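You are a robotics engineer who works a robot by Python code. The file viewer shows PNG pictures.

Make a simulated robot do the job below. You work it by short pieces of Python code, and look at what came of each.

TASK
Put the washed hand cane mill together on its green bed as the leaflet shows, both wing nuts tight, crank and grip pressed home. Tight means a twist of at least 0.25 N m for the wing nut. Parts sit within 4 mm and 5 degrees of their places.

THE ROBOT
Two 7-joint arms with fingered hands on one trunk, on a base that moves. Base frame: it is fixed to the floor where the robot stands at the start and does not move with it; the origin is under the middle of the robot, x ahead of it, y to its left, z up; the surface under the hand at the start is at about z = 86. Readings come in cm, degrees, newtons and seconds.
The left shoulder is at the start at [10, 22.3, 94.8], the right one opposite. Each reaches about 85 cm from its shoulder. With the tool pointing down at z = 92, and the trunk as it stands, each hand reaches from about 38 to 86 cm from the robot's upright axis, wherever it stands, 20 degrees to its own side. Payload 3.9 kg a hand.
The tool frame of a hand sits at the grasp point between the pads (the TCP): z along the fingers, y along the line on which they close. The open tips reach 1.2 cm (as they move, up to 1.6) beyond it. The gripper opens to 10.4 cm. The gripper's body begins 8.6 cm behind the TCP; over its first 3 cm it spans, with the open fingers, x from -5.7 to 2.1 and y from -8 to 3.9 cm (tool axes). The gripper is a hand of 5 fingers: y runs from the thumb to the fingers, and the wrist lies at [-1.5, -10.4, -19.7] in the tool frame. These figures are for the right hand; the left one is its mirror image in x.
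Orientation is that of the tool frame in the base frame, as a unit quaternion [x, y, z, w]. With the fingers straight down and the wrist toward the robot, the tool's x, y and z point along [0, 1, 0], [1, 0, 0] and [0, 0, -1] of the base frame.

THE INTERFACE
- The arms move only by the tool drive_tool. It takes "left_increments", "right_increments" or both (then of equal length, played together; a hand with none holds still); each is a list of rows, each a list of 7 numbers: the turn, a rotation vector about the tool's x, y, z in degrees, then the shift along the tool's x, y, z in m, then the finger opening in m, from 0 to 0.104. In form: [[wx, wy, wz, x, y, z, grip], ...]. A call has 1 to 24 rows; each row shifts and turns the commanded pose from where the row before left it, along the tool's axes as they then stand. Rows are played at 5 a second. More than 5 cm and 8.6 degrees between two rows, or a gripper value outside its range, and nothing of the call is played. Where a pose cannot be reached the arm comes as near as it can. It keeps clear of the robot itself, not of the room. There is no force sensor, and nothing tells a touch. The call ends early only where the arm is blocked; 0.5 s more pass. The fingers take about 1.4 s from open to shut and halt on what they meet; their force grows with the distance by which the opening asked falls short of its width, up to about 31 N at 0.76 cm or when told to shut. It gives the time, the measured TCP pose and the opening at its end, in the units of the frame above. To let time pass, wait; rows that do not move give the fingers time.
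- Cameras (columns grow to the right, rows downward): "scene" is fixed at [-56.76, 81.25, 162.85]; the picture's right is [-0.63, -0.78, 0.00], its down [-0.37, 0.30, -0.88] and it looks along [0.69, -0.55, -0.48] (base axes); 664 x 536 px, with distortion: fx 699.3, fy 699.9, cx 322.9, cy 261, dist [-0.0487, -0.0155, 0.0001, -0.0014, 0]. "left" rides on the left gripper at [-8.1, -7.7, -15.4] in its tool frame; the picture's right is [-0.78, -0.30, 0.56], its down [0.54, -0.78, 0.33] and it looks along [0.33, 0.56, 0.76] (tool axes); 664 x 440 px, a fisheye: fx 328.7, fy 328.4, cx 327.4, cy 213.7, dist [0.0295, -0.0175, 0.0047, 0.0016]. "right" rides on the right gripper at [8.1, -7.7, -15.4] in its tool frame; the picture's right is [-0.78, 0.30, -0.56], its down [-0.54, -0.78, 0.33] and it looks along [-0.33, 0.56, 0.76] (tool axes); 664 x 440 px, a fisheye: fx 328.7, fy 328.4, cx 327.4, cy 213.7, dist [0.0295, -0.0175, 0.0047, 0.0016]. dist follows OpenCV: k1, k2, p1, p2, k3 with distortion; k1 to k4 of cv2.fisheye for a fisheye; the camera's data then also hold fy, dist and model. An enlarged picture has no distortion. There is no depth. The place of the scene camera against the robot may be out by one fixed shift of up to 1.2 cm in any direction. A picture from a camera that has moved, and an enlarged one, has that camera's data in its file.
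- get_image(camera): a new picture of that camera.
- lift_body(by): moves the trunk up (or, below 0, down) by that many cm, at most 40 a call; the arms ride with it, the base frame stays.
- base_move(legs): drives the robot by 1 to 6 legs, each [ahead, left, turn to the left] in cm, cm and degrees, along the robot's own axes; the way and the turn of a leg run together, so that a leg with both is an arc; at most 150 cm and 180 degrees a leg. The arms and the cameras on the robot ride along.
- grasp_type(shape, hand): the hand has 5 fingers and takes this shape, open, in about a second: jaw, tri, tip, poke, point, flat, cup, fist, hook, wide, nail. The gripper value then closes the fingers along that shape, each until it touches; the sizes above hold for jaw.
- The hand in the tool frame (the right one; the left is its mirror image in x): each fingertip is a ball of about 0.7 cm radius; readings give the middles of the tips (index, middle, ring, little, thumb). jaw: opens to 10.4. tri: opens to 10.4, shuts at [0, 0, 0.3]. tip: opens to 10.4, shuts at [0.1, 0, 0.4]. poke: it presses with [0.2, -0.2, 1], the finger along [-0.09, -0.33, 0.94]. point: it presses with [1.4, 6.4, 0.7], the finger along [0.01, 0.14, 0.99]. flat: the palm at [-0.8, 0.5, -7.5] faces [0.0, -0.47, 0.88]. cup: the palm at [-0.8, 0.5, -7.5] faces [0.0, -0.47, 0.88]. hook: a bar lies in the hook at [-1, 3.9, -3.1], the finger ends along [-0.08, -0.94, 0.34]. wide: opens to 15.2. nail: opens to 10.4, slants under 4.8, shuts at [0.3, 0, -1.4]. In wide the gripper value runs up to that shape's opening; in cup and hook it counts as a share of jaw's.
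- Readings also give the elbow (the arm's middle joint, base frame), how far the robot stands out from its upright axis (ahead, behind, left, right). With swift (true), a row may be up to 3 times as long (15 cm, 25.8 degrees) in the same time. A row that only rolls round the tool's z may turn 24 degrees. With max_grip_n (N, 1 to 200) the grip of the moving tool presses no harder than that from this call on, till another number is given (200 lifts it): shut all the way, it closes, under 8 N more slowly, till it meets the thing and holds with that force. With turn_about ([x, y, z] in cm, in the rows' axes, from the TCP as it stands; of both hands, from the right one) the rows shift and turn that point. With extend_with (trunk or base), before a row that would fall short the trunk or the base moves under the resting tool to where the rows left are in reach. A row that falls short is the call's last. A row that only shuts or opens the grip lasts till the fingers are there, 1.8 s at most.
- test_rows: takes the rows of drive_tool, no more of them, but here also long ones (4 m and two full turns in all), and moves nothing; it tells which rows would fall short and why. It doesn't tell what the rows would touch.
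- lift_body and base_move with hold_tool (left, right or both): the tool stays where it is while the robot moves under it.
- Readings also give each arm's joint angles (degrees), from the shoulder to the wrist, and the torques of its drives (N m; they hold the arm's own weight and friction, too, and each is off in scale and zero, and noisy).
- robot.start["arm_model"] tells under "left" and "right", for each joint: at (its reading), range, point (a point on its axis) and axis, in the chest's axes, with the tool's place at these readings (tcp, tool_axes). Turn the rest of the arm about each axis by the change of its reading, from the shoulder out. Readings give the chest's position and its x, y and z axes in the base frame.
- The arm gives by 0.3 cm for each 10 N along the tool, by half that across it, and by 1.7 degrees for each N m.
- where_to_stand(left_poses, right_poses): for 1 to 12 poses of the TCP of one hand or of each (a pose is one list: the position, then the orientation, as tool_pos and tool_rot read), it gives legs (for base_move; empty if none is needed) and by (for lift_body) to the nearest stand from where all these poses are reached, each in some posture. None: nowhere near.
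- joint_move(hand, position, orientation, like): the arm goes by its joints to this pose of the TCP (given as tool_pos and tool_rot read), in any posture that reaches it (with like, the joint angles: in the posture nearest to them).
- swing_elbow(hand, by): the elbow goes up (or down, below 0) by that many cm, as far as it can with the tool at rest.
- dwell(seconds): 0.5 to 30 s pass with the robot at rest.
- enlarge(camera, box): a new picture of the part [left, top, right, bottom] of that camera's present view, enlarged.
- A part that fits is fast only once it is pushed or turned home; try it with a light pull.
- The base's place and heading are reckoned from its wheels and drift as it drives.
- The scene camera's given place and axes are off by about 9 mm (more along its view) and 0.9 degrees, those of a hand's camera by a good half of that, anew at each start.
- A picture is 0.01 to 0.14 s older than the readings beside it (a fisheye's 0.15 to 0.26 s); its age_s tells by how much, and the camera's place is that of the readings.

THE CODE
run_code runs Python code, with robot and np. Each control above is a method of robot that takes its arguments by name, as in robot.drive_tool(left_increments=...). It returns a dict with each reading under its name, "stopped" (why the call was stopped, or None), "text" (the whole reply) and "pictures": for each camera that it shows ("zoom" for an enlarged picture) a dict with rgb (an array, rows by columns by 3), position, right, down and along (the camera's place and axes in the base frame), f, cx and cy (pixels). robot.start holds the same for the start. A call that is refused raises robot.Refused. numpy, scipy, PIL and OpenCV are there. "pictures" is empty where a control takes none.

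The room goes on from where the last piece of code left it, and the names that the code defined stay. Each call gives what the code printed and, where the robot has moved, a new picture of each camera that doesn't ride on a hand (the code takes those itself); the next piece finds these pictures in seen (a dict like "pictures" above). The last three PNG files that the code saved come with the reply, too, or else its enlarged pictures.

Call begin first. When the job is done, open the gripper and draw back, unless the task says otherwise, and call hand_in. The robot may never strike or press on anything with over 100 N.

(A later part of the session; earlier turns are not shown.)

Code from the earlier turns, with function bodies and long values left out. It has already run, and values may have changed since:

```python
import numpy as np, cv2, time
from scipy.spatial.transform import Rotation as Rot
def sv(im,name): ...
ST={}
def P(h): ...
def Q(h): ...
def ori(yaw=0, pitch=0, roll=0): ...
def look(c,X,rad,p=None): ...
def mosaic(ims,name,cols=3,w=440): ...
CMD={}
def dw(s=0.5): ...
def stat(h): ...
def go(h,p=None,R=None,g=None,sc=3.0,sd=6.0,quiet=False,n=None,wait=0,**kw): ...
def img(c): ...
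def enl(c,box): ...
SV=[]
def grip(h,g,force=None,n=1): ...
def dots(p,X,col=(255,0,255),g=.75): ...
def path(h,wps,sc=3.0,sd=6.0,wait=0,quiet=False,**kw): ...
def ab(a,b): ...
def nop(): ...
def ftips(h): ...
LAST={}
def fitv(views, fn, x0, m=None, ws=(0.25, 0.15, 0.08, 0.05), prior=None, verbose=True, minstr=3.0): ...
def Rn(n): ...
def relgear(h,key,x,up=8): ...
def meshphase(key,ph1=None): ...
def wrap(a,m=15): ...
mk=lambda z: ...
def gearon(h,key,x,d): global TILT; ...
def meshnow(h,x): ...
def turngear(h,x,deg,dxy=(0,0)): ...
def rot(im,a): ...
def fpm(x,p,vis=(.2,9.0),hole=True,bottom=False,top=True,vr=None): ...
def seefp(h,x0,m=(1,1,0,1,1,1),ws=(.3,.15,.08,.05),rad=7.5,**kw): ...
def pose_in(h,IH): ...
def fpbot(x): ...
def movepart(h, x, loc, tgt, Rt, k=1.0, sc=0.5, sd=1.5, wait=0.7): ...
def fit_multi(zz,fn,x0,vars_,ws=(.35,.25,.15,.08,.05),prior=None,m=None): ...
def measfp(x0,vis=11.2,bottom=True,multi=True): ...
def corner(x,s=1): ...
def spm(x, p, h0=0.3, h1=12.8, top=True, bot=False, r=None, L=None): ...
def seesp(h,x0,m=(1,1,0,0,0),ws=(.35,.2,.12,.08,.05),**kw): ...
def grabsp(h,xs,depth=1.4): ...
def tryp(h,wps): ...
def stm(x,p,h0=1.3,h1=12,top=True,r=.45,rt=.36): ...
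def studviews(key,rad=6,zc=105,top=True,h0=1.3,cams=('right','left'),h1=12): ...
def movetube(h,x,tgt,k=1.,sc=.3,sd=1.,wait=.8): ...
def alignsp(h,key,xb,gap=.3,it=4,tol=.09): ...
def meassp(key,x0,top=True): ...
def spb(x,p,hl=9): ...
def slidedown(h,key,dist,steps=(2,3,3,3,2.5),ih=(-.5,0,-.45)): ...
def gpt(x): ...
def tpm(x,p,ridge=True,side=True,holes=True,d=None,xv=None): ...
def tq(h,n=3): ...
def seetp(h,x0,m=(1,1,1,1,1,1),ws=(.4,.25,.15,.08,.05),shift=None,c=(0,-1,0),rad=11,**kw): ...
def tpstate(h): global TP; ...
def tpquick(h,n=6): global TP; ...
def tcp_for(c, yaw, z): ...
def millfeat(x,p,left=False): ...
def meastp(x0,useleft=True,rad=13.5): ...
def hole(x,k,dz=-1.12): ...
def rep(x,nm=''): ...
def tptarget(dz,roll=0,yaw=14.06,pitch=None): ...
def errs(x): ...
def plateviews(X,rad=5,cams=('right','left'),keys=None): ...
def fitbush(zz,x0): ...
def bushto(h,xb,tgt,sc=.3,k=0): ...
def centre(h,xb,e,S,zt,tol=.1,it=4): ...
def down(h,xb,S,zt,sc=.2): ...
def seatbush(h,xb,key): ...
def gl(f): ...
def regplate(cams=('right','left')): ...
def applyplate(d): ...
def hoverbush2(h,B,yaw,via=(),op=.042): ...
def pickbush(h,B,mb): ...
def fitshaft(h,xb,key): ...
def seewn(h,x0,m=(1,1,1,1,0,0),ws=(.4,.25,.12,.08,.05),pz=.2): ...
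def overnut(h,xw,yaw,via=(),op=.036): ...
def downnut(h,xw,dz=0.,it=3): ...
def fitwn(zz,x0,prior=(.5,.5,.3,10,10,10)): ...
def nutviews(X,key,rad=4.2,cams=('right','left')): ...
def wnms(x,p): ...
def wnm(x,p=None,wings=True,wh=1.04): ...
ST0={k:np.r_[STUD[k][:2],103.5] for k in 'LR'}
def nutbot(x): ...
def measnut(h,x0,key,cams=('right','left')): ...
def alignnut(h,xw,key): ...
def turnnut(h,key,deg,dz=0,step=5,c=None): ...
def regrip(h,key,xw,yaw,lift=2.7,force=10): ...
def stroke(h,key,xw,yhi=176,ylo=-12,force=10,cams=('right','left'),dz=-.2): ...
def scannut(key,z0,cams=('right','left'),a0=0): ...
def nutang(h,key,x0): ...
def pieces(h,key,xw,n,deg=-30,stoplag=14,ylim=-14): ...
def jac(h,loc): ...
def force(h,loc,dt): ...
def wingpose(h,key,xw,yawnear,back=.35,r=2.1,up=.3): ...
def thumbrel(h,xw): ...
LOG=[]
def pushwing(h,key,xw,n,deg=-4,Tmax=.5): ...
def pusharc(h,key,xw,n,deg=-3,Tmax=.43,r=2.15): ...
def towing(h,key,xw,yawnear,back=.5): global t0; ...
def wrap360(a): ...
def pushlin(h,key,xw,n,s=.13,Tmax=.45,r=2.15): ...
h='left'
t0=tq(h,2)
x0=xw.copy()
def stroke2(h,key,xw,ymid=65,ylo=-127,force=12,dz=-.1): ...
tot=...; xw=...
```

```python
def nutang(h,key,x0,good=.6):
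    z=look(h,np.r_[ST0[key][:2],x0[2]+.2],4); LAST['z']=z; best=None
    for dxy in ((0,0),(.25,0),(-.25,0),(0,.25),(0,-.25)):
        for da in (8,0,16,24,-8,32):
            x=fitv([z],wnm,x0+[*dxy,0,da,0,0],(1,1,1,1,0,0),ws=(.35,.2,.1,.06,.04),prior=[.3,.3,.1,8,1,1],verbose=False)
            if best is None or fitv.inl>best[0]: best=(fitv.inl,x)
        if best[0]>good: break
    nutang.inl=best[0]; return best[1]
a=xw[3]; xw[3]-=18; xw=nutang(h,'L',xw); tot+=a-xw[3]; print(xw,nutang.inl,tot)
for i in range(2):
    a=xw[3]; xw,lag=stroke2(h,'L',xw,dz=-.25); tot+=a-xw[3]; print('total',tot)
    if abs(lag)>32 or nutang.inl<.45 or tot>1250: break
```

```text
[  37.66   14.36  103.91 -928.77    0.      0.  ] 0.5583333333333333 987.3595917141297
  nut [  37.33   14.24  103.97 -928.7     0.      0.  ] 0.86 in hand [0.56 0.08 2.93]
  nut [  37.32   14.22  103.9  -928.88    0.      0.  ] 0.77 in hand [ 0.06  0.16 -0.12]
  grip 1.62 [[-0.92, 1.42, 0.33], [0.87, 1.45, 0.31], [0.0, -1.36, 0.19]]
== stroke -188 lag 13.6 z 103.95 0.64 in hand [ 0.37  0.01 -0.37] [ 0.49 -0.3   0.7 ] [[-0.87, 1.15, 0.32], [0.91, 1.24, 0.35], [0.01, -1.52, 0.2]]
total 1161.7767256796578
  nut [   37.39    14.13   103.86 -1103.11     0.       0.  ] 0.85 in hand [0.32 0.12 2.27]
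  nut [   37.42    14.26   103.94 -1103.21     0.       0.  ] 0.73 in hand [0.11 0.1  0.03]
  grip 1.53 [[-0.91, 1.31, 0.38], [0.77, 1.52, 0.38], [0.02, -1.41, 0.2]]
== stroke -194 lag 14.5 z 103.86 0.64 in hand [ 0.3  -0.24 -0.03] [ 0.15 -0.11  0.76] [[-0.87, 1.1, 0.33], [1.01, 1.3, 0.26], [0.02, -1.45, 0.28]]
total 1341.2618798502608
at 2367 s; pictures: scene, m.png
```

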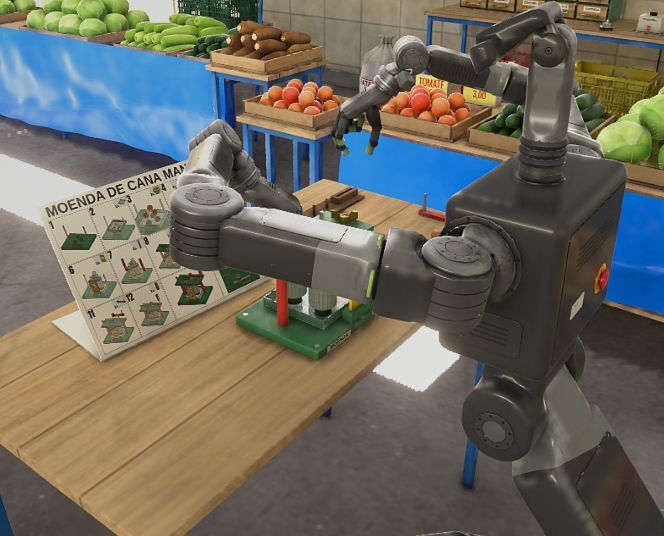

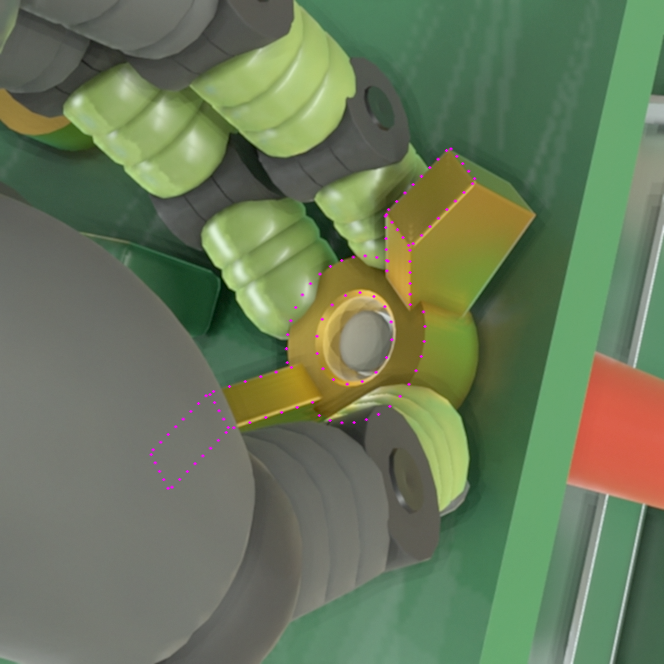

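```python
y=float(np.clip(65+((xw[3]+90-65+90)%180-90),35,80)); xw=regrip(h,'L',xw,y,force=12); xw=nutang(h,'L',xw-[0,0,0,8,0,0]); a=xw[3]
xw=pieces(h,'L',xw,6,ylim=-130,stoplag=16); tot+=a-xw[3]; print(tot)
```

```text
nut [   37.4     14.19   103.81 -1282.39     0.       0.  ] 0.89 in hand [0.46 0.25 2.67]
  nut [   37.48    14.16   103.84 -1282.5      0.       0.  ] 0.73 in hand [ 0.    0.05 -0.08]
  grip 1.91 [[-0.87, 1.61, 0.25], [0.9, 1.56, 0.28], [-0.14, -1.26, 0.23]]
  hand 38 nut -1296.2 lag 16.3 inl 0.64 [ 0.34 -0.26  0.74] [15.06, 1.66, 6.42, -3.69, -1.14, 0.16, 0.03] [[-0.8, 1.39, 0.35], [0.98, 1.49, 0.44], [-0.14, -1.26, 0.23]]
1354.9561595380171
at 2385 s; pictures: scene, m.png
```

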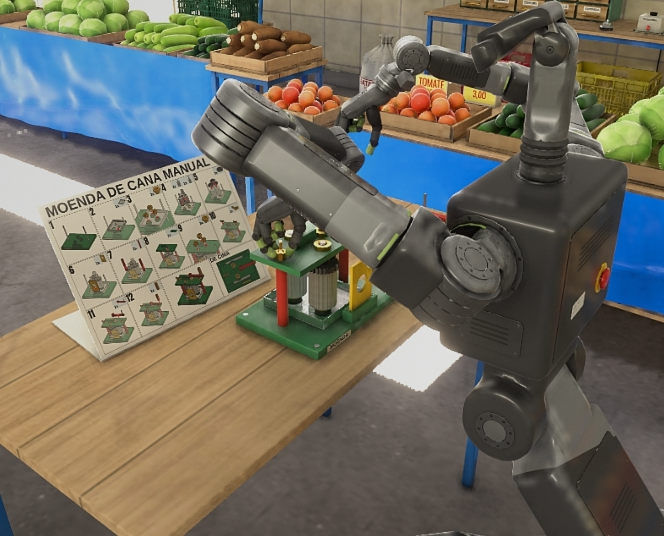

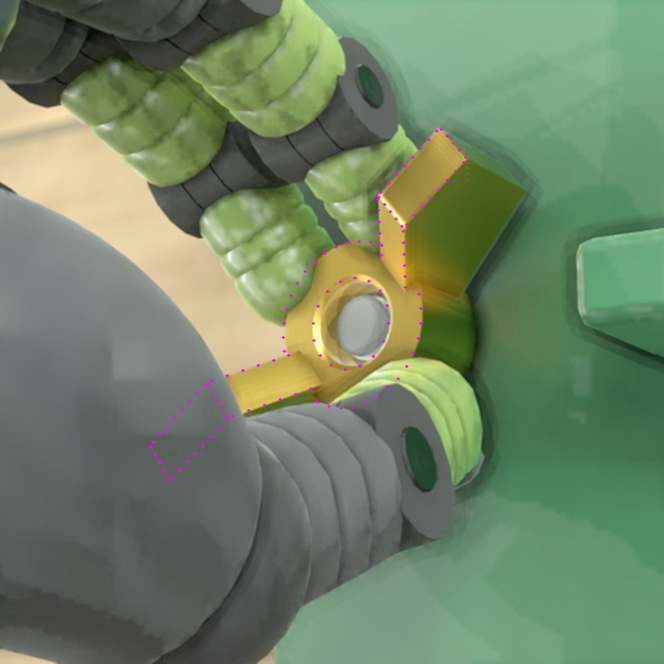

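```python
a=xw[3]; xw=pieces(h,'L',xw,8,deg=-20,ylim=-130,stoplag=7); tot+=a-xw[3]; print(tot)
```

```text
hand 17 nut -1319.1 lag -2.9 inl 0.57 [ 0.3  -0.22  0.74] [13.96, 0.37, 6.54, -3.64, -1.1, 0.52, 0.07] [[-0.8, 1.39, 0.35], [0.82, 1.49, 0.3], [0.04, -1.4, 0.18]]
  hand -2 nut -1339.2 lag -0.1 inl 0.61 [ 0.21 -0.2   0.71] [14.09, -0.33, 7.42, -3.96, -1.19, 0.85, 0.07] [[-0.96, 1.32, 0.22], [0.78, 1.53, 0.31], [0.04, -1.4, 0.18]]
  hand -22 nut -1355.1 lag 4.1 inl 0.60 [ 0.28 -0.14  0.73] [13.54, -1.42, 7.67, -3.04, -0.63, 1.4, 0.05] [[-0.81, 1.33, 0.33], [0.86, 1.35, 0.25], [-0.08, -1.4, 0.18]]
  hand -42 nut -1375.0 lag 0.0 inl 0.57 [0.17 0.02 0.8 ] [14.39, -1.52, 8.71, -2.94, -0.32, 1.98, 0.02] [[-0.83, 1.48, 0.25], [0.83, 1.47, 0.31], [-0.08, -1.4, 0.18]]
  hand -62 nut -1395.0 lag 0.0 inl 0.61 [0.26 0.1  0.85] [14.51, -1.97, 8.49, -2.01, 0.16, 1.91, -0.09] [[-0.83, 1.43, 0.43], [0.83, 1.47, 0.31], [-0.08, -1.4, 0.18]]
  hand -82 nut -1403.9 lag 11.1 inl 0.59 [0.68 0.01 0.71] [14.14, -1.69, 6.64, 2.11, 1.5, 0.03, 0.17] [[-0.75, 1.07, 0.34], [0.92, 1.08, 0.15], [0.24, -1.08, 0.16]]
1462.6137803818
at 2396 s; pictures: scene, m.png
```

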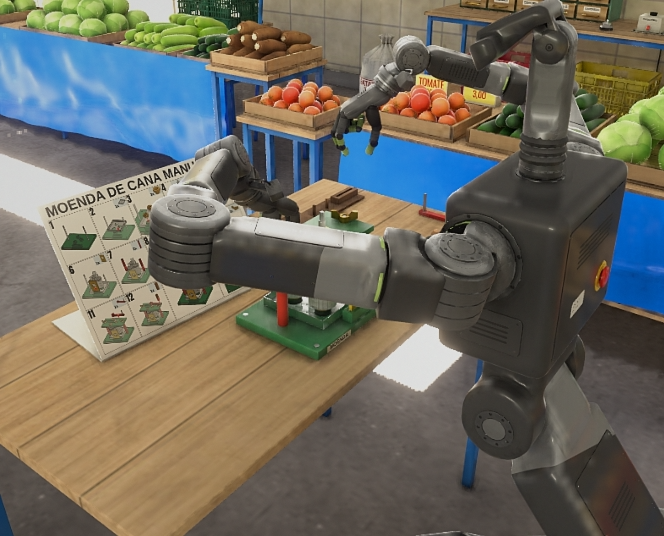

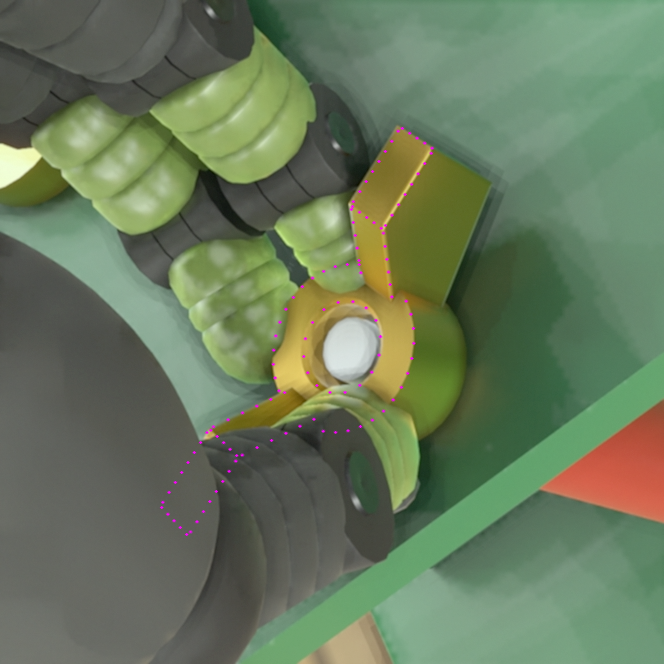

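```python
grip(h,.028,force=200); dw(); go(h,CMD[h][0]+[0,0,4],sc=.9,wait=.5)
path(h,[(np.r_[CMD[h][0][:2],110],ori(-60)),(np.r_[ab(41,22),110],ori(-25))],wait=.5)
xL=scannut('L',103.7,cams=('left',))
h='right'; path(h,[(np.r_[ab(43,-10),112],ori(100)),(np.r_[ab(39,2),111],ori(120))],wait=.5); LOG.clear()
xw=towing(h,'L',xL,126); sv(dots(LAST['z'],wnm(xw)[0]),'m.png')
```

```text
L t2400 [ 37.39  14.12 107.5 ] ypr [-82.8  -0.1  -0.2] g 3.01 e [ 0.33 -0.18  0.59] [ 0.1  0.2 -0.1] q [109  38 -98  96 129 -64 -46]
L t2404 [ 34.81  31.14 110.78] ypr [-24.9  -0.3   0. ] g 3.01 e [ 0.38 -0.16  0.78] [0.1 0.2 0.1] q [ 129   64 -114  111  104  -58    7]
   left off [ 0.18  0.11 -0.35] 0.5
  nut [ 37.41  14.12 103.68  37.48   0.     0.  ] inl 0.62 gap 0.11
R t2410 [ 37.25  11.63 111.07] ypr [119.8  -0.2   0.1] g 3.61 e [-0.1   0.22  0.07] [-0.2 -0.1 -0.2] q [100  20 -82  84 121 -74 -42]
R t2411 [ 35.12  13.84 110.92] ypr [127.5   0.1  -0. ] g 3.61 e [-0.05  0.1  -0.08] [0.1 0.  0. ] q [ 99  15 -80  82 122 -76 -46]
R t2415 [ 35.46  13.65 104.35] ypr [127.    0.1   0.1] g 3.61 e [ 0.05 -0.18 -0.07] [0.1 0.1 0.4] q [ 94  16 -84  84 118 -71 -48]
[ 37.55  14.39 103.74  37.02   0.     0.  ] [-1.89  2.2   0.28]
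[ 37.42  14.31 103.75  36.97   0.     0.  ] (array([-1.24,  1.96,  0.31]), np.float64(126.97287440470554))
at 2419 s; pictures: scene, m.png
```

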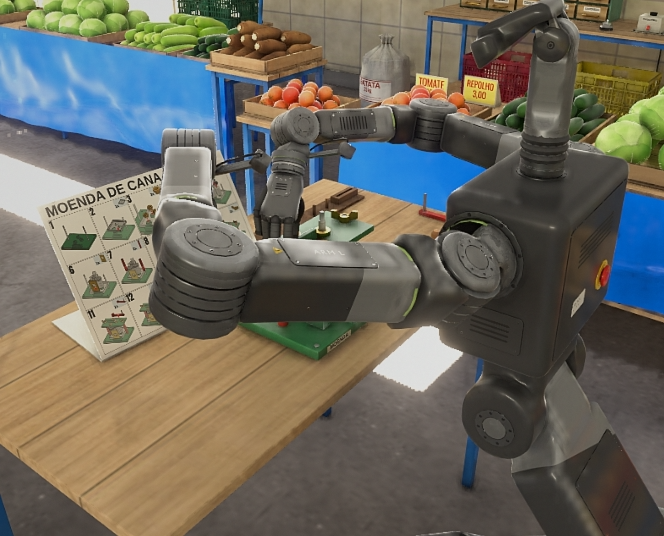

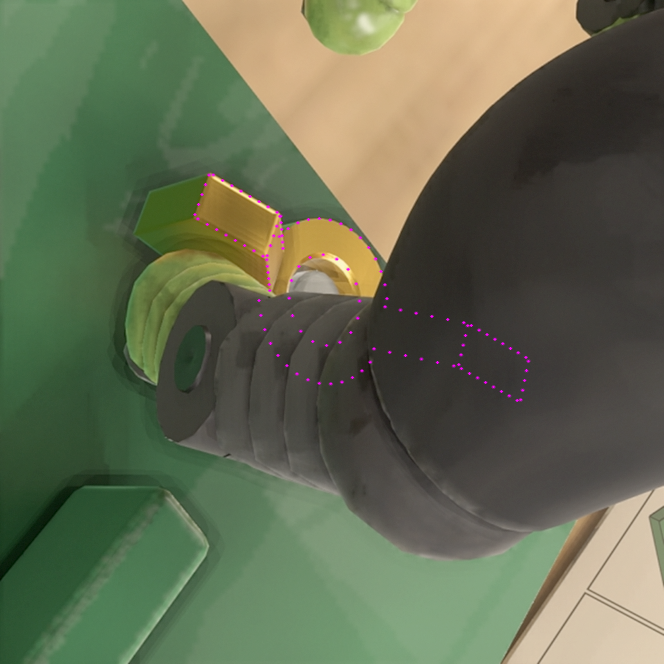

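```python
import inspect
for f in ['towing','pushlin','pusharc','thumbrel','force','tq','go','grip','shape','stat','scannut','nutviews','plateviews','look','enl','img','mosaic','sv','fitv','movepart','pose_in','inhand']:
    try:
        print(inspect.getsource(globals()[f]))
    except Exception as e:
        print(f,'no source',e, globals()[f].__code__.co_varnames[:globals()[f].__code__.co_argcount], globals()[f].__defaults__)
print(h,xw,t0)
nop()
```

```text
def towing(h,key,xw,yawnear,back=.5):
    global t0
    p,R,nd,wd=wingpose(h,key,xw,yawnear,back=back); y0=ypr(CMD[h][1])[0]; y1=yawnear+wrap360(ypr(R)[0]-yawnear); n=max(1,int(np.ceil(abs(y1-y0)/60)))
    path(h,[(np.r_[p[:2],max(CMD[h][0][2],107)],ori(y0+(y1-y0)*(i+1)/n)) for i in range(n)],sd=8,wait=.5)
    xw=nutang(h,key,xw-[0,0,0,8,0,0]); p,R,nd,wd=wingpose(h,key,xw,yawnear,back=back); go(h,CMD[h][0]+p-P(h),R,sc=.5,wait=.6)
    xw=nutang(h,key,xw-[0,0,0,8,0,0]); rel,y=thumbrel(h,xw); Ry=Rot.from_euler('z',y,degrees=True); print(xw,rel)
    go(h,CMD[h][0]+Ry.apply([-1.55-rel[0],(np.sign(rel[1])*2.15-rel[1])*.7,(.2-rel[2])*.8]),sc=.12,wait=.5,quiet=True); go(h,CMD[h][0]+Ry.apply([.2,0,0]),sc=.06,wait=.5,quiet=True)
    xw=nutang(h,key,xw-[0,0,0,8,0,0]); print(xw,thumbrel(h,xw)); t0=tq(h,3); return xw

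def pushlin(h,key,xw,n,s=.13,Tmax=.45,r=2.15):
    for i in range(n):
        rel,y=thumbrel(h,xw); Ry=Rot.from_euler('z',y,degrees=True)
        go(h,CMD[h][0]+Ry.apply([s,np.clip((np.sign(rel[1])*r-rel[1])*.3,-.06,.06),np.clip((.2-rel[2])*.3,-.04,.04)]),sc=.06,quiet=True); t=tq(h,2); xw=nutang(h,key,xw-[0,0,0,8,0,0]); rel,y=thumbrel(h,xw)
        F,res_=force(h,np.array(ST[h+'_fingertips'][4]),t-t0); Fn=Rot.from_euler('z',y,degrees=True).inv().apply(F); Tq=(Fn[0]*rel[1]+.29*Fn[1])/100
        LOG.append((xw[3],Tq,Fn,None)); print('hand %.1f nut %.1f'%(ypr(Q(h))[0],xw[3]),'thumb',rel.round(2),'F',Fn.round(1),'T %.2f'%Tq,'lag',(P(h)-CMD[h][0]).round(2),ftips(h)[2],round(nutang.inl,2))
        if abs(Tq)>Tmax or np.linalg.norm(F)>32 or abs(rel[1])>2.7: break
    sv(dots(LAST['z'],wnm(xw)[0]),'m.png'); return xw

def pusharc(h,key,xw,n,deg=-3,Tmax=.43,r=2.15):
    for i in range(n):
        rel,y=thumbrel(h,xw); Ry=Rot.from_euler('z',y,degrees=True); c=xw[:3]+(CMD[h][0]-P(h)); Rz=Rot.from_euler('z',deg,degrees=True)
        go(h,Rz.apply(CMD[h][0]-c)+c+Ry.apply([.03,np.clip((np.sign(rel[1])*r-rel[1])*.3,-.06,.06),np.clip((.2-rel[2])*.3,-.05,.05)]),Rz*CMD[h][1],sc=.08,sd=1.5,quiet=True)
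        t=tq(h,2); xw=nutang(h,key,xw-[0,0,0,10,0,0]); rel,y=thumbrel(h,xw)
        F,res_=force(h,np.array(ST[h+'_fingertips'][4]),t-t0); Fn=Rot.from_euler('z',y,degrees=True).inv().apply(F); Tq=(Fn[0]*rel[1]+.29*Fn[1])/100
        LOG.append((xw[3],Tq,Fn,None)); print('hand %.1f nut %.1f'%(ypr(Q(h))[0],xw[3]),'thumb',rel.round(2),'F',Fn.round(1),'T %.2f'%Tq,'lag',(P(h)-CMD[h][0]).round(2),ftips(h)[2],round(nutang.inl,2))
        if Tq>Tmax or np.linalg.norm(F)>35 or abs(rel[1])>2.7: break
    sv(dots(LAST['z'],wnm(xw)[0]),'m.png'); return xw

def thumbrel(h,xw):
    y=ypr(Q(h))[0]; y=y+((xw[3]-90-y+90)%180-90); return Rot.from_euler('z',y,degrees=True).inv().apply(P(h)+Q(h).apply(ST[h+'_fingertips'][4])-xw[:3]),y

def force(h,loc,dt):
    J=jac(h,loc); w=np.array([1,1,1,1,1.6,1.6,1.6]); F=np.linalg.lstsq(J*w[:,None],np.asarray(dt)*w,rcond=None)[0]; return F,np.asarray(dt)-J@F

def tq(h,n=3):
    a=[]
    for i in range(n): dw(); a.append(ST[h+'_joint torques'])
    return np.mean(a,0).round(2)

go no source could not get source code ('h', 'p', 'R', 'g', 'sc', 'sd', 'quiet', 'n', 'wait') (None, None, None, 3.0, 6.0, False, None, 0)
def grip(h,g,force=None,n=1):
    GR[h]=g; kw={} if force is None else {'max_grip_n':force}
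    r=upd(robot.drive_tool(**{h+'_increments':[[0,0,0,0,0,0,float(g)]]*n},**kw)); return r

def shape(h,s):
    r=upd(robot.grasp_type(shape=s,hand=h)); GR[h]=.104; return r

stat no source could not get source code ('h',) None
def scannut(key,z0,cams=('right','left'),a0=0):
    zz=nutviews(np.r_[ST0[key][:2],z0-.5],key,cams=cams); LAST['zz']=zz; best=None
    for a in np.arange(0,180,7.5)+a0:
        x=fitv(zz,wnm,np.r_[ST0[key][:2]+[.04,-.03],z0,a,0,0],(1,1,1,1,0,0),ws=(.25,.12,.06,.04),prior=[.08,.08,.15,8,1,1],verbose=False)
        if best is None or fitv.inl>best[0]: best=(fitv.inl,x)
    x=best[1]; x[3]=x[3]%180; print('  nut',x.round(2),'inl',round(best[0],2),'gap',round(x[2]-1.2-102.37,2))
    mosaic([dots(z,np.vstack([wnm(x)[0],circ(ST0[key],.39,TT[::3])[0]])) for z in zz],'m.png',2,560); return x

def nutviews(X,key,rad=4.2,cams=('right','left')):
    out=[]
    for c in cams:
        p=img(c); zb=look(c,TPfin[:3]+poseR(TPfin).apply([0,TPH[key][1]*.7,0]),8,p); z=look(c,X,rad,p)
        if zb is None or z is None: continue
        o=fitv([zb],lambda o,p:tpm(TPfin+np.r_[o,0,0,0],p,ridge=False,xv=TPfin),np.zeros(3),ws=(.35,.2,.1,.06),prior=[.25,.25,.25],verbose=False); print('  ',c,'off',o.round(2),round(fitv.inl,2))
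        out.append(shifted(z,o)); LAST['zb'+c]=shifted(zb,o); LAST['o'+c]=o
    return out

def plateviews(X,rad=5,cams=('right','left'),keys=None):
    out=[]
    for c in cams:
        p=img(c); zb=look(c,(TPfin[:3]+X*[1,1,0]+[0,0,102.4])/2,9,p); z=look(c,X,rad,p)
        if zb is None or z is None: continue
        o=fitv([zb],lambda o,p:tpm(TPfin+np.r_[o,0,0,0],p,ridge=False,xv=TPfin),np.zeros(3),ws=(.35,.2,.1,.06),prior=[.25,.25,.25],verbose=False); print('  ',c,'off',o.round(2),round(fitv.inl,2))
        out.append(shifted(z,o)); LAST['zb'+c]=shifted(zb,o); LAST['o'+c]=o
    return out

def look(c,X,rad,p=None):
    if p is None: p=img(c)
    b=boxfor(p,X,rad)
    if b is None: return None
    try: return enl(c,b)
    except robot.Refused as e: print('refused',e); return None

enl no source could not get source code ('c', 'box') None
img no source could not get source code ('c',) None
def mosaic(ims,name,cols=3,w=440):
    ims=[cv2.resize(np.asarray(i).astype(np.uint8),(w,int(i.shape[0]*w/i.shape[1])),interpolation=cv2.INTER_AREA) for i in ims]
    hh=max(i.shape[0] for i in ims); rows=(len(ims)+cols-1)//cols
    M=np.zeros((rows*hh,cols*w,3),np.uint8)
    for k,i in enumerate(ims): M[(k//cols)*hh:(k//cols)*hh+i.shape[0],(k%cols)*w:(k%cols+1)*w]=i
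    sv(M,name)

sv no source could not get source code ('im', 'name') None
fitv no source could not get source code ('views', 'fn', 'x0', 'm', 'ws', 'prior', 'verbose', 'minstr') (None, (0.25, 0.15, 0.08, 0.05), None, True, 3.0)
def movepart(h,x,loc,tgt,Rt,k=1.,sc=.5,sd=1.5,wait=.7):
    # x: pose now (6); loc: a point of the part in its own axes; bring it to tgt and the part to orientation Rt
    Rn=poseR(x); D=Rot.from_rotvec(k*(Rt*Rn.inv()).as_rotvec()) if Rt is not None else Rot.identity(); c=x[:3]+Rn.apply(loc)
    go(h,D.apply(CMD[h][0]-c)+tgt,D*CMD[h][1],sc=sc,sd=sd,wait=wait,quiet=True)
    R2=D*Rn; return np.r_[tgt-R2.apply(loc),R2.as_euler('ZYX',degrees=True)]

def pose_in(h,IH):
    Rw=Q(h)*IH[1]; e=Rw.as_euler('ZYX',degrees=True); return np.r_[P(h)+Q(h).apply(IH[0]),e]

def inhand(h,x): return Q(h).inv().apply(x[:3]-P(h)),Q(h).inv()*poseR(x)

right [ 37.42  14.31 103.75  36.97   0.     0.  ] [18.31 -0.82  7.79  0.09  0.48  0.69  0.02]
at 2419 s; pictures: n.png
```

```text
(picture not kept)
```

```python
xw=pushlin(h,'L',xw,8,s=.16,Tmax=.43)
```

```text
hand 127.0 nut 37.0 thumb [-1.05  2.04  0.23] F [ 0.3 -0.1  0.1] T 0.01 lag [-0.03  0.   -0.02] [0.04, -2.69, 0.32] 0.42
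hand 127.0 nut 37.0 thumb [-1.04  1.78  0.36] F [ 1.  -0.2  0.1] T 0.02 lag [0.16 0.12 0.03] [-0.06, -2.77, 0.24] 0.37
hand 127.0 nut 36.9 thumb [-0.81  2.08  0.39] F [ 2.4  0.4 -0.2] T 0.05 lag [ 0.11 -0.04  0.11] [0.0, -2.56, 0.28] 0.37
hand 127.0 nut 32.6 thumb [-0.93  1.91  0.43] F [2.6 1.3 0.7] T 0.05 lag [ 0.14 -0.08  0.17] [0.0, -2.56, 0.28] 0.38
hand 127.0 nut 28.5 thumb [-0.87  2.12  0.25] F [ 2.9  1.6 -0.6] T 0.07 lag [ 0.06 -0.16  0.03] [0.0, -2.56, 0.28] 0.32
hand 127.0 nut 27.1 thumb [-0.86  1.95  0.24] F [ 3.1  1.8 -0.8] T 0.07 lag [ 0.21 -0.18  0.03] [0.0, -2.56, 0.28] 0.36
hand 127.0 nut 21.6 thumb [-0.97  2.1   0.39] F [ 3.7  1.5 -1.3] T 0.08 lag [ 0.1  -0.25  0.16] [0.0, -2.56, 0.28] 0.41
hand 126.8 nut 19.1 thumb [-0.98  2.04  0.4 ] F [ 3.3  1.7 -0.5] T 0.07 lag [ 0.19 -0.26  0.18] [0.02, -2.59, 0.25] 0.41
at 2435 s; pictures: scene, m.png
```

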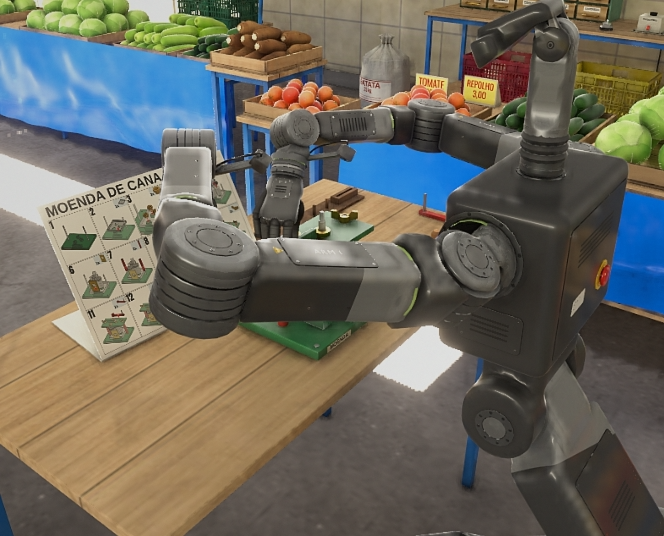

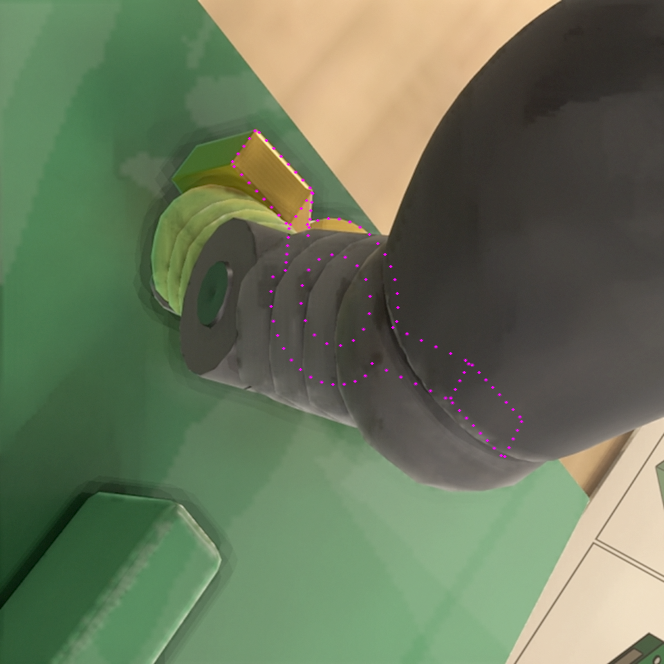

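```python
xw=pusharc(h,'L',xw,12,deg=-4,Tmax=.45)
```

```text
hand 122.9 nut 8.7 thumb [-1.07  1.91  0.33] F [ 5.1  2.2 -1.1] T 0.10 lag [ 0.13 -0.32  0.14] [0.02, -2.59, 0.25] 0.37
hand 118.8 nut 4.9 thumb [-0.86  2.16  0.04] F [ 5.2  1.9 -2.1] T 0.12 lag [ 0.11 -0.17 -0.02] [0.06, -2.57, 0.31] 0.42
hand 114.5 nut 0.5 thumb [-0.95  2.12  0.17] F [ 6.1  1.5 -1.7] T 0.13 lag [ 0.17 -0.28  0.08] [0.06, -2.57, 0.31] 0.41
hand 110.8 nut 4.0 thumb [-0.87  2.12  0.1 ] F [ 7.3 -0.  -0.2] T 0.15 lag [ 0.22 -0.34  0.01] [0.06, -2.57, 0.31] 0.4
hand 106.6 nut -5.4 thumb [-1.03  1.89  0.31] F [ 8.1  1.1 -1.4] T 0.16 lag [ 0.23 -0.32  0.19] [0.02, -2.72, 0.3] 0.4
hand 103.0 nut -11.7 thumb [-0.97  2.22  0.09] F [ 9.1  2.9 -1.9] T 0.21 lag [ 0.01 -0.44 -0.01] [0.05, -2.64, 0.3] 0.33
hand 98.7 nut -14.7 thumb [-0.82  2.15  0.18] F [10.7  1.5 -1.1] T 0.24 lag [-0.03 -0.37  0.1 ] [0.03, -2.7, 0.37] 0.35
hand 94.7 nut -20.6 thumb [-0.92  2.15  0.09] F [11.4  1.2 -1.3] T 0.25 lag [-0.01 -0.32 -0.02] [0.03, -2.7, 0.37] 0.32
hand 90.7 nut -6.9 thumb [-0.24  2.27  0.15] F [12.8 -1.9 -1.6] T 0.29 lag [ 0.01 -0.39  0.  ] [0.03, -2.7, 0.37] 0.29
hand 86.6 nut -26.1 thumb [-0.93  2.21  0.21] F [13.9  1.8 -0.1] T 0.31 lag [-0.06 -0.38  0.02] [0.03, -2.7, 0.37] 0.37
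hand 82.6 nut -16.2 thumb [-0.26  2.26  0.29] F [15.2 -1.7 -1.9] T 0.34 lag [-0.16 -0.55 -0.02] [-0.04, -2.58, 0.28] 0.34
hand 78.9 nut -15.9 thumb [-0.1   1.82  0.27] F [15.8 -2.6 -1.9] T 0.28 lag [-0.25 -0.52  0.05] [-0.02, -2.68, 0.38] 0.36
at 2461 s; pictures: scene, m.png
```

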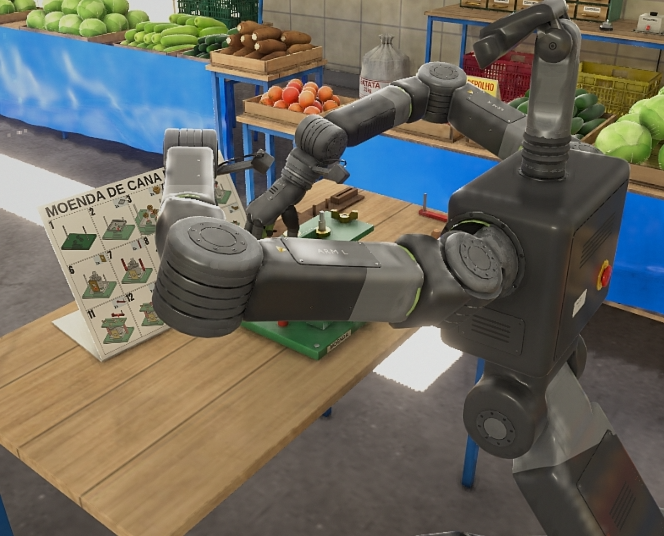

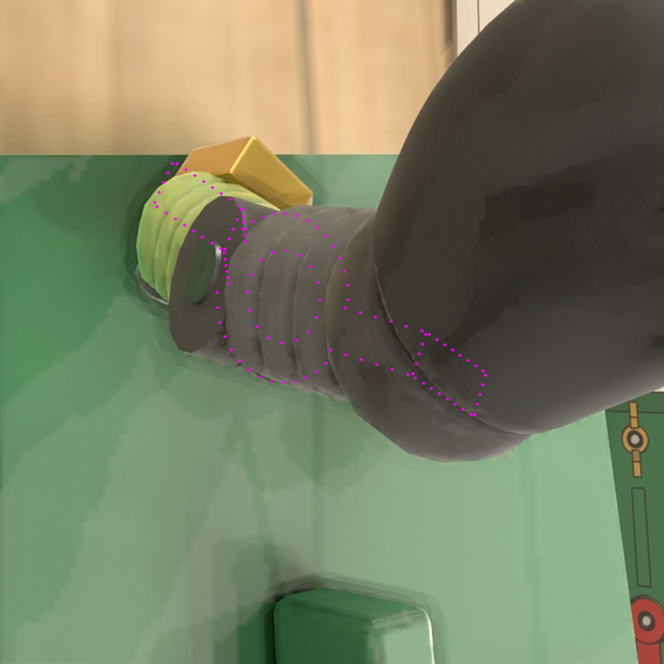

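```python
tl=tq(h,3); loc=np.array(ST[h+'_fingertips'][4])
xw[3]=-35; rel,y=thumbrel(h,xw); print(rel,y); Ry=Rot.from_euler('z',y,degrees=True)
go(h,CMD[h][0]+Ry.apply([-1.2,0,0]),sc=.2,wait=.5)
tb=tq(h,3); F,res=force(h,loc,tl-tb); Fn=Ry.inv().apply(F); print('F was',Fn.round(1),'T',(Fn[0]*rel[1]+.29*Fn[1])/100)
go(h,CMD[h][0]+[0,0,3.5],sc=.7,wait=.6)
xw=scannut('L',103.7,cams=('right','left'))
```

```text
[-0.74  1.65  0.35] 55.0
R t2465 [ 35.18  16.69 104.16] ypr [79.  -0.1 -0. ] g 3.41 e [ 0.06 -0.05  0.01] [-0.1  0.   0.4] q [107  17 -99 101  90 -48  23]
F was [11.9  4.   0.1] T 0.2071041693706733
R t2468 [ 35.06  16.66 107.74] ypr [79.  -0.1 -0. ] g 3.43 e [-0.06 -0.08  0.09] [-0.1  0.   0.4] q [109  17 -96 100  94 -51  21]
   right off [ 0.06  0.22 -0.02] 0.31
   left off [ 0.17 -0.16 -0.61] 0.3
  nut [ 37.58  14.14 103.65 154.72   0.     0.  ] inl 0.35 gap 0.08
at 2468 s; pictures: scene, m.png
```

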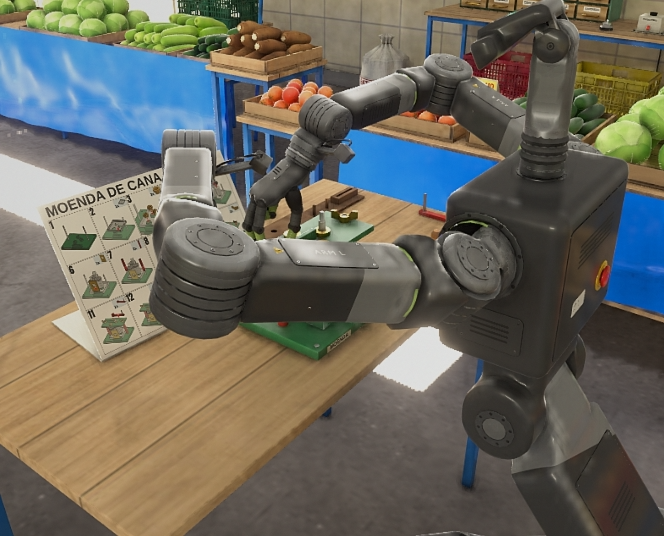

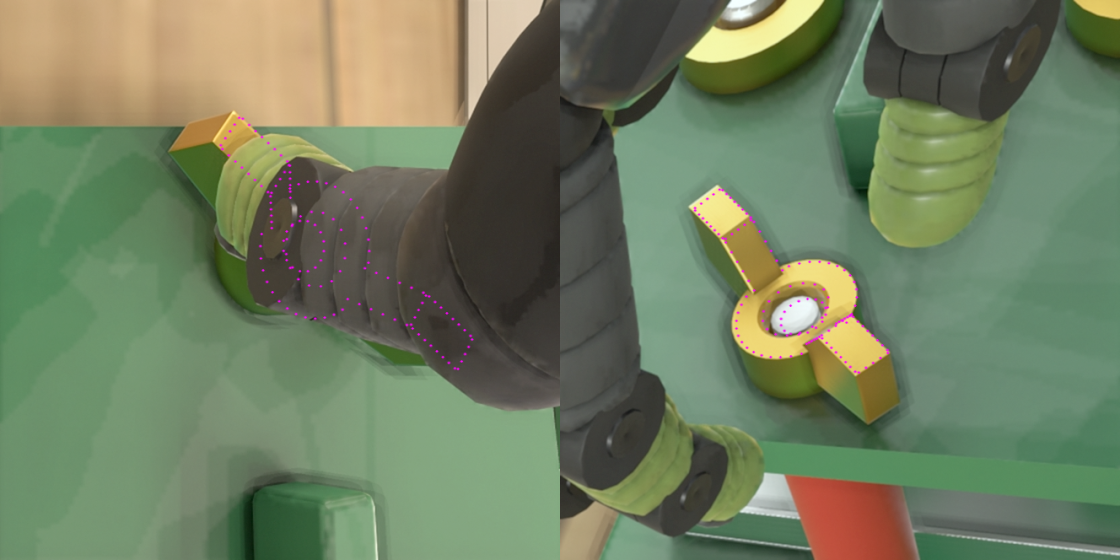

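```python
xw[3]-=180; xw[2]=103.72
xw=towing(h,'L',xw,65)
xw=pushlin(h,'L',xw,8,s=.16,Tmax=.43)
```

```text
R t2470 [ 36.25  16.01 107.76] ypr [64.8  0.3 -0.2] g 3.43 e [ 0.1  -0.01  0.11] [ 0.2 -0.3  0.1] q [ 114   17 -100  103   86  -52   41]
R t2472 [ 35.8   16.11 104.29] ypr [64.7  0.3 -0.2] g 3.43 e [-0.07 -0.06  0.03] [ 0.2 -0.3  0.1] q [ 111   17 -102  105   80  -50   46]
[ 37.46  14.26 103.76 -25.06   0.     0.  ] [-1.6   2.31  0.18]
[ 37.49  14.35 103.8  -25.43   0.     0.  ] (array([-1.29,  2.04,  0.33]), np.float64(64.56849205833521))
hand 64.8 nut -25.4 thumb [-1.24  2.04  0.14] F [-0.2  0.3  0.2] T -0.00 lag [ 0.04 -0.05  0.08] [0.01, -2.57, 0.33] 0.45
hand 64.8 nut -25.4 thumb [-0.92  2.05  0.21] F [ 0.6  0.1 -0.4] T 0.01 lag [0.15 0.01 0.13] [0.01, -2.57, 0.33] 0.43
hand 64.7 nut -25.4 thumb [-1.    2.3   0.26] F [-0.3 -0.5  0.8] T -0.01 lag [-0.04 -0.04  0.15] [0.07, -2.6, 0.29] 0.42
hand 64.7 nut -25.4 thumb [-0.86  1.86  0.18] F [ 2.   0.1 -0.4] T 0.04 lag [ 0.03 -0.14  0.14] [-0.03, -2.62, 0.35] 0.41
hand 64.8 nut -25.4 thumb [-0.71  2.02  0.19] F [ 4.4  0.  -0.6] T 0.09 lag [ 0.   -0.17  0.15] [-0.03, -2.62, 0.35] 0.38
hand 64.8 nut -25.8 thumb [-0.8   2.05  0.33] F [ 5.7  0.6 -0.6] T 0.12 lag [-0.04 -0.34  0.25] [0.01, -2.7, 0.33] 0.35
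hand 65.0 nut -25.9 thumb [-0.78  2.04  0.32] F [ 7.6  1.6 -0.2] T 0.16 lag [-0.05 -0.48  0.26] [0.01, -2.7, 0.33] 0.35
hand 64.7 nut -26.1 thumb [-0.98  2.22  0.17] F [ 9.6  1.6 -0.2] T 0.22 lag [-0.25 -0.71  0.14] [0.01, -2.7, 0.33] 0.37
at 2491 s; pictures: scene, m.png
```

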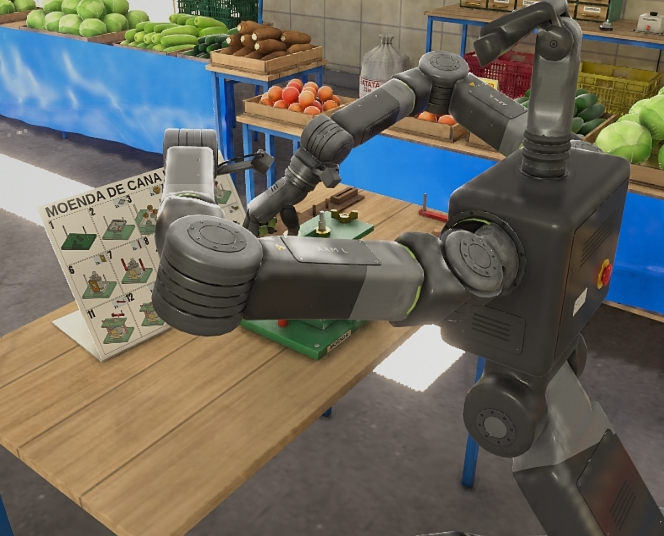

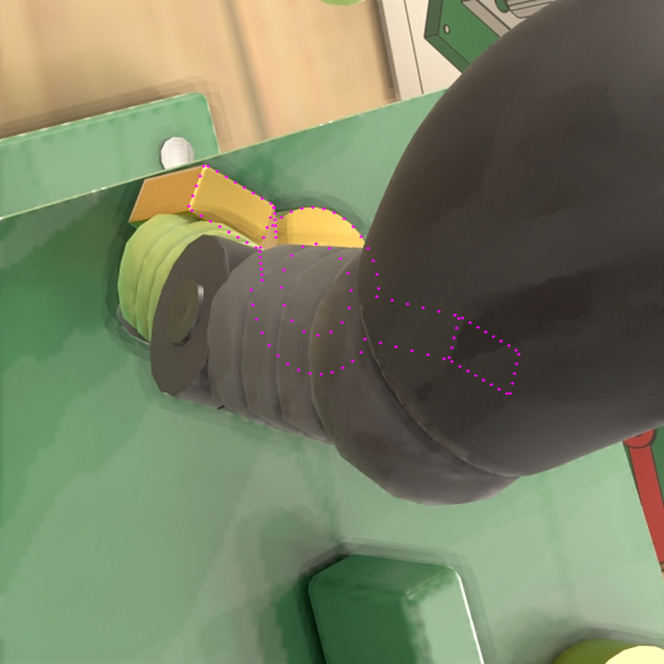

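```python
xw=pushlin(h,'L',xw,9,s=.16,Tmax=.43)
```

```text
hand 64.7 nut -26.3 thumb [-0.86  2.08  0.15] F [12.4  2.  -0.6] T 0.26 lag [-0.3  -0.76  0.11] [0.01, -2.7, 0.33] 0.4
hand 64.8 nut -28.6 thumb [-0.77  2.16  0.23] F [13.8  2.2 -0.9] T 0.31 lag [-0.29 -0.71  0.21] [0.01, -2.7, 0.33] 0.36
hand 64.8 nut -32.1 thumb [-0.68  2.03  0.04] F [14.6  3.4 -0.9] T 0.31 lag [-0.3  -0.82  0.03] [0.01, -2.7, 0.33] 0.32
hand 64.8 nut -45.6 thumb [-0.96  1.94  0.08] F [14.3  6.5 -1.8] T 0.30 lag [-0.26 -0.8   0.1 ] [0.03, -2.81, 0.41] 0.33
hand 64.8 nut -43.7 thumb [-0.83  1.97  0.13] F [15.6  7.  -1. ] T 0.33 lag [-0.32 -0.94  0.03] [-0.01, -2.69, 0.33] 0.31
hand 64.8 nut -45.5 thumb [-0.63  1.97  0.31] F [16.2  7.   0.4] T 0.34 lag [-0.34 -0.87  0.13] [-0.06, -2.74, 0.26] 0.33
hand 64.7 nut -43.9 thumb [-0.78  1.88  0.16] F [17.6  6.  -1.2] T 0.35 lag [-0.32 -0.99  0.02] [-0.06, -2.74, 0.26] 0.34
hand 64.7 nut -43.1 thumb [-0.78  1.91  0.21] F [17.8  6.2 -0. ] T 0.36 lag [-0.38 -1.11  0.04] [-0.06, -2.74, 0.26] 0.35
hand 64.7 nut -44.8 thumb [-0.84  2.12  0.39] F [18.3  7.7 -1.3] T 0.41 lag [-0.51 -0.96  0.15] [-0.15, -3.06, 0.28] 0.33
at 2508 s; pictures: scene, m.png
```

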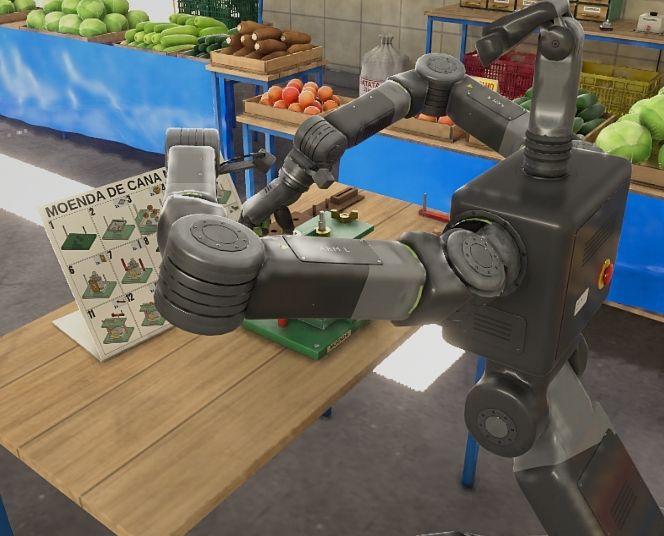

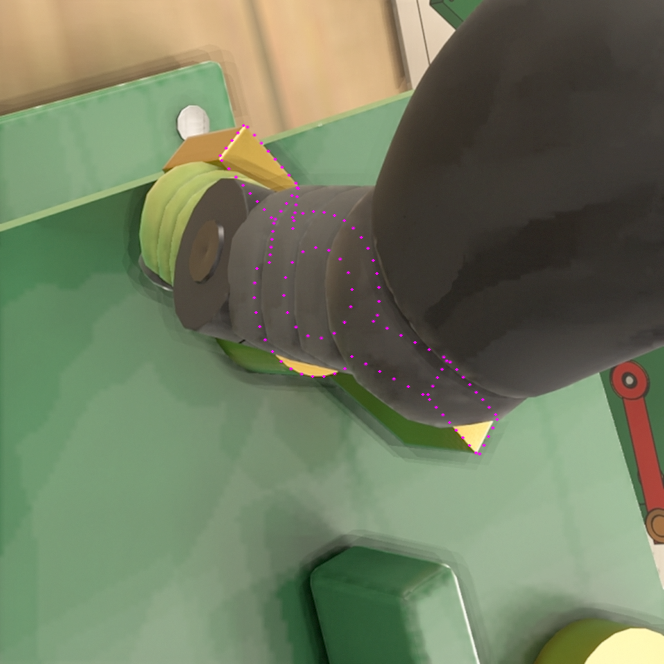

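```python
tl=tq(h,3); loc=np.array(ST[h+'_fingertips'][4])
rel,y=thumbrel(h,xw); print(rel,y); Ry=Rot.from_euler('z',y,degrees=True); Rh=Rot.from_euler('z',55,degrees=True)
go(h,CMD[h][0]+Rh.apply([-2.0,0,0]),sc=.25,wait=.5)
tb=tq(h,3); F,res=force(h,loc,tl-tb); Fn=Ry.inv().apply(F); print('F was',Fn.round(1),'T',(Fn[0]*rel[1]+.29*Fn[1])/100)
go(h,CMD[h][0]+[0,0,4],sc=.7,wait=.6)
xw=scannut('L',103.7,cams=('right','left'))
```

```text
[-0.69  2.2   0.37] 45.16989649124224
R t2512 [ 35.9   17.23 104.38] ypr [65.  -0.1 -0. ] g 3.41 e [-0.02 -0.08  0.12] [-0.1  0.   0.4] q [ 110   15 -102  103   80  -50   45]
F was [18.5  8.  -1.1] T 0.430029806121399
R t2516 [ 35.86  17.08 108.36] ypr [64.9 -0.1 -0.1] g 3.55 e [-0.07 -0.23  0.1 ] [-0.1 -0.1  0.3] q [114  15 -99 101  87 -53  41]
   right off [0.08 0.08 0.01] 0.25
   left off [ 0.01  0.17 -0.03] 0.35
  nut [ 37.4   14.2  103.72 135.08   0.     0.  ] inl 0.62 gap 0.15
at 2516 s; pictures: scene, m.png
```

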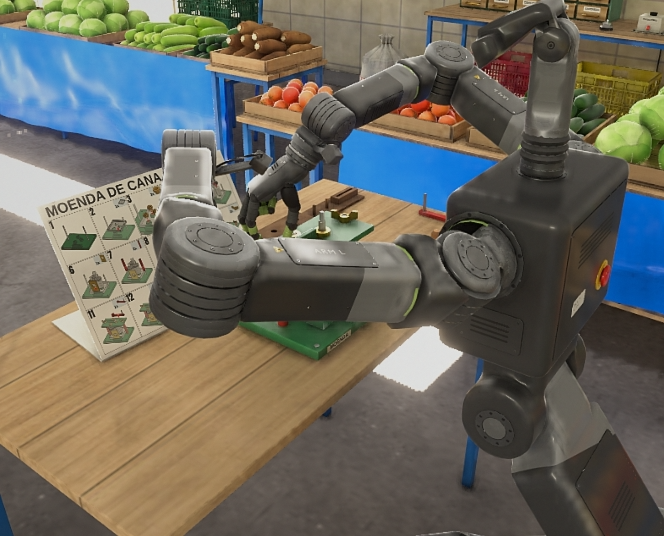

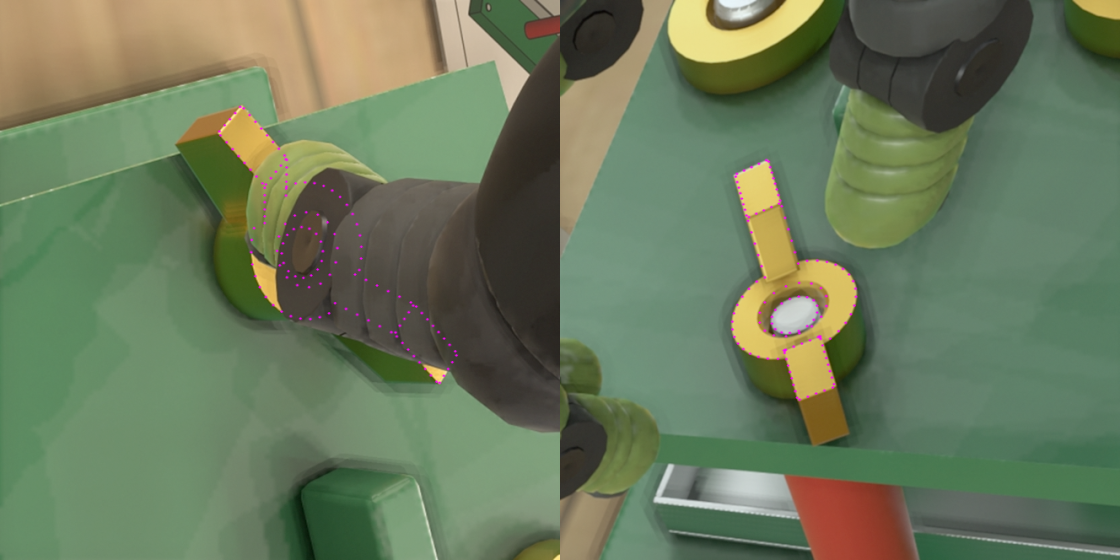

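```python
go(h,CMD[h][0]+[0,0,4],sc=1.5)
go(h,np.r_[ST0['R'][:2]+[0,0],113],ori(45),sc=2.5,sd=6,wait=.6)
dw()
p=img('scene'); 
z=enl('scene',[90,290,190,360]); sv(z['rgb'],'a.png')
pl=img('left'); pr=img('right'); mosaic([pl['rgb'],pr['rgb']],'m.png',2,664)
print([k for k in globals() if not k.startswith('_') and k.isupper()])
print(SV.keys())
```

```text
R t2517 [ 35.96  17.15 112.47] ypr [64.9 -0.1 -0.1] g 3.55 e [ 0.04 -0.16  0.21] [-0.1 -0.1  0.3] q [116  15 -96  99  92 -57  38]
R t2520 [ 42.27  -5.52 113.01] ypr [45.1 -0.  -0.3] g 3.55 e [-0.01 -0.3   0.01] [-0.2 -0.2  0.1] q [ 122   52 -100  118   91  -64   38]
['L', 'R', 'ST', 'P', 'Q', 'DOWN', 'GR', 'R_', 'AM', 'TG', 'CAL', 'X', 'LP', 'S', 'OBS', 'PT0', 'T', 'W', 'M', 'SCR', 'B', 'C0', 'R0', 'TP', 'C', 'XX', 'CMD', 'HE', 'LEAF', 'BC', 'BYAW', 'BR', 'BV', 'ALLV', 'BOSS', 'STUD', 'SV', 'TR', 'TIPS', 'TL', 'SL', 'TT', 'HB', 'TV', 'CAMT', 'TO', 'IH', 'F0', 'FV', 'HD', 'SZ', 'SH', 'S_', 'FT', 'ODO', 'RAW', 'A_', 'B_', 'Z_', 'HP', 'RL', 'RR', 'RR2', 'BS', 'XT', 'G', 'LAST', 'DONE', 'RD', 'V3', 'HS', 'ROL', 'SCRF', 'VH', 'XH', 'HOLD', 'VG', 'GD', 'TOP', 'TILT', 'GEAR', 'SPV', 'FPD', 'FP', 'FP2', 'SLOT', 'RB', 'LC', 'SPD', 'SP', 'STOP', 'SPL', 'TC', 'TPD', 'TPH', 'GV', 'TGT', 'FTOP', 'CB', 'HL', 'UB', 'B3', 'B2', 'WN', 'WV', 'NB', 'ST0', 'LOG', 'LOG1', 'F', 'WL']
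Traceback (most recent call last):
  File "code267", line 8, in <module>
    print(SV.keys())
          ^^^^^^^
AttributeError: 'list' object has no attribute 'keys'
at 2521 s; pictures: scene, a.png, m.png
```

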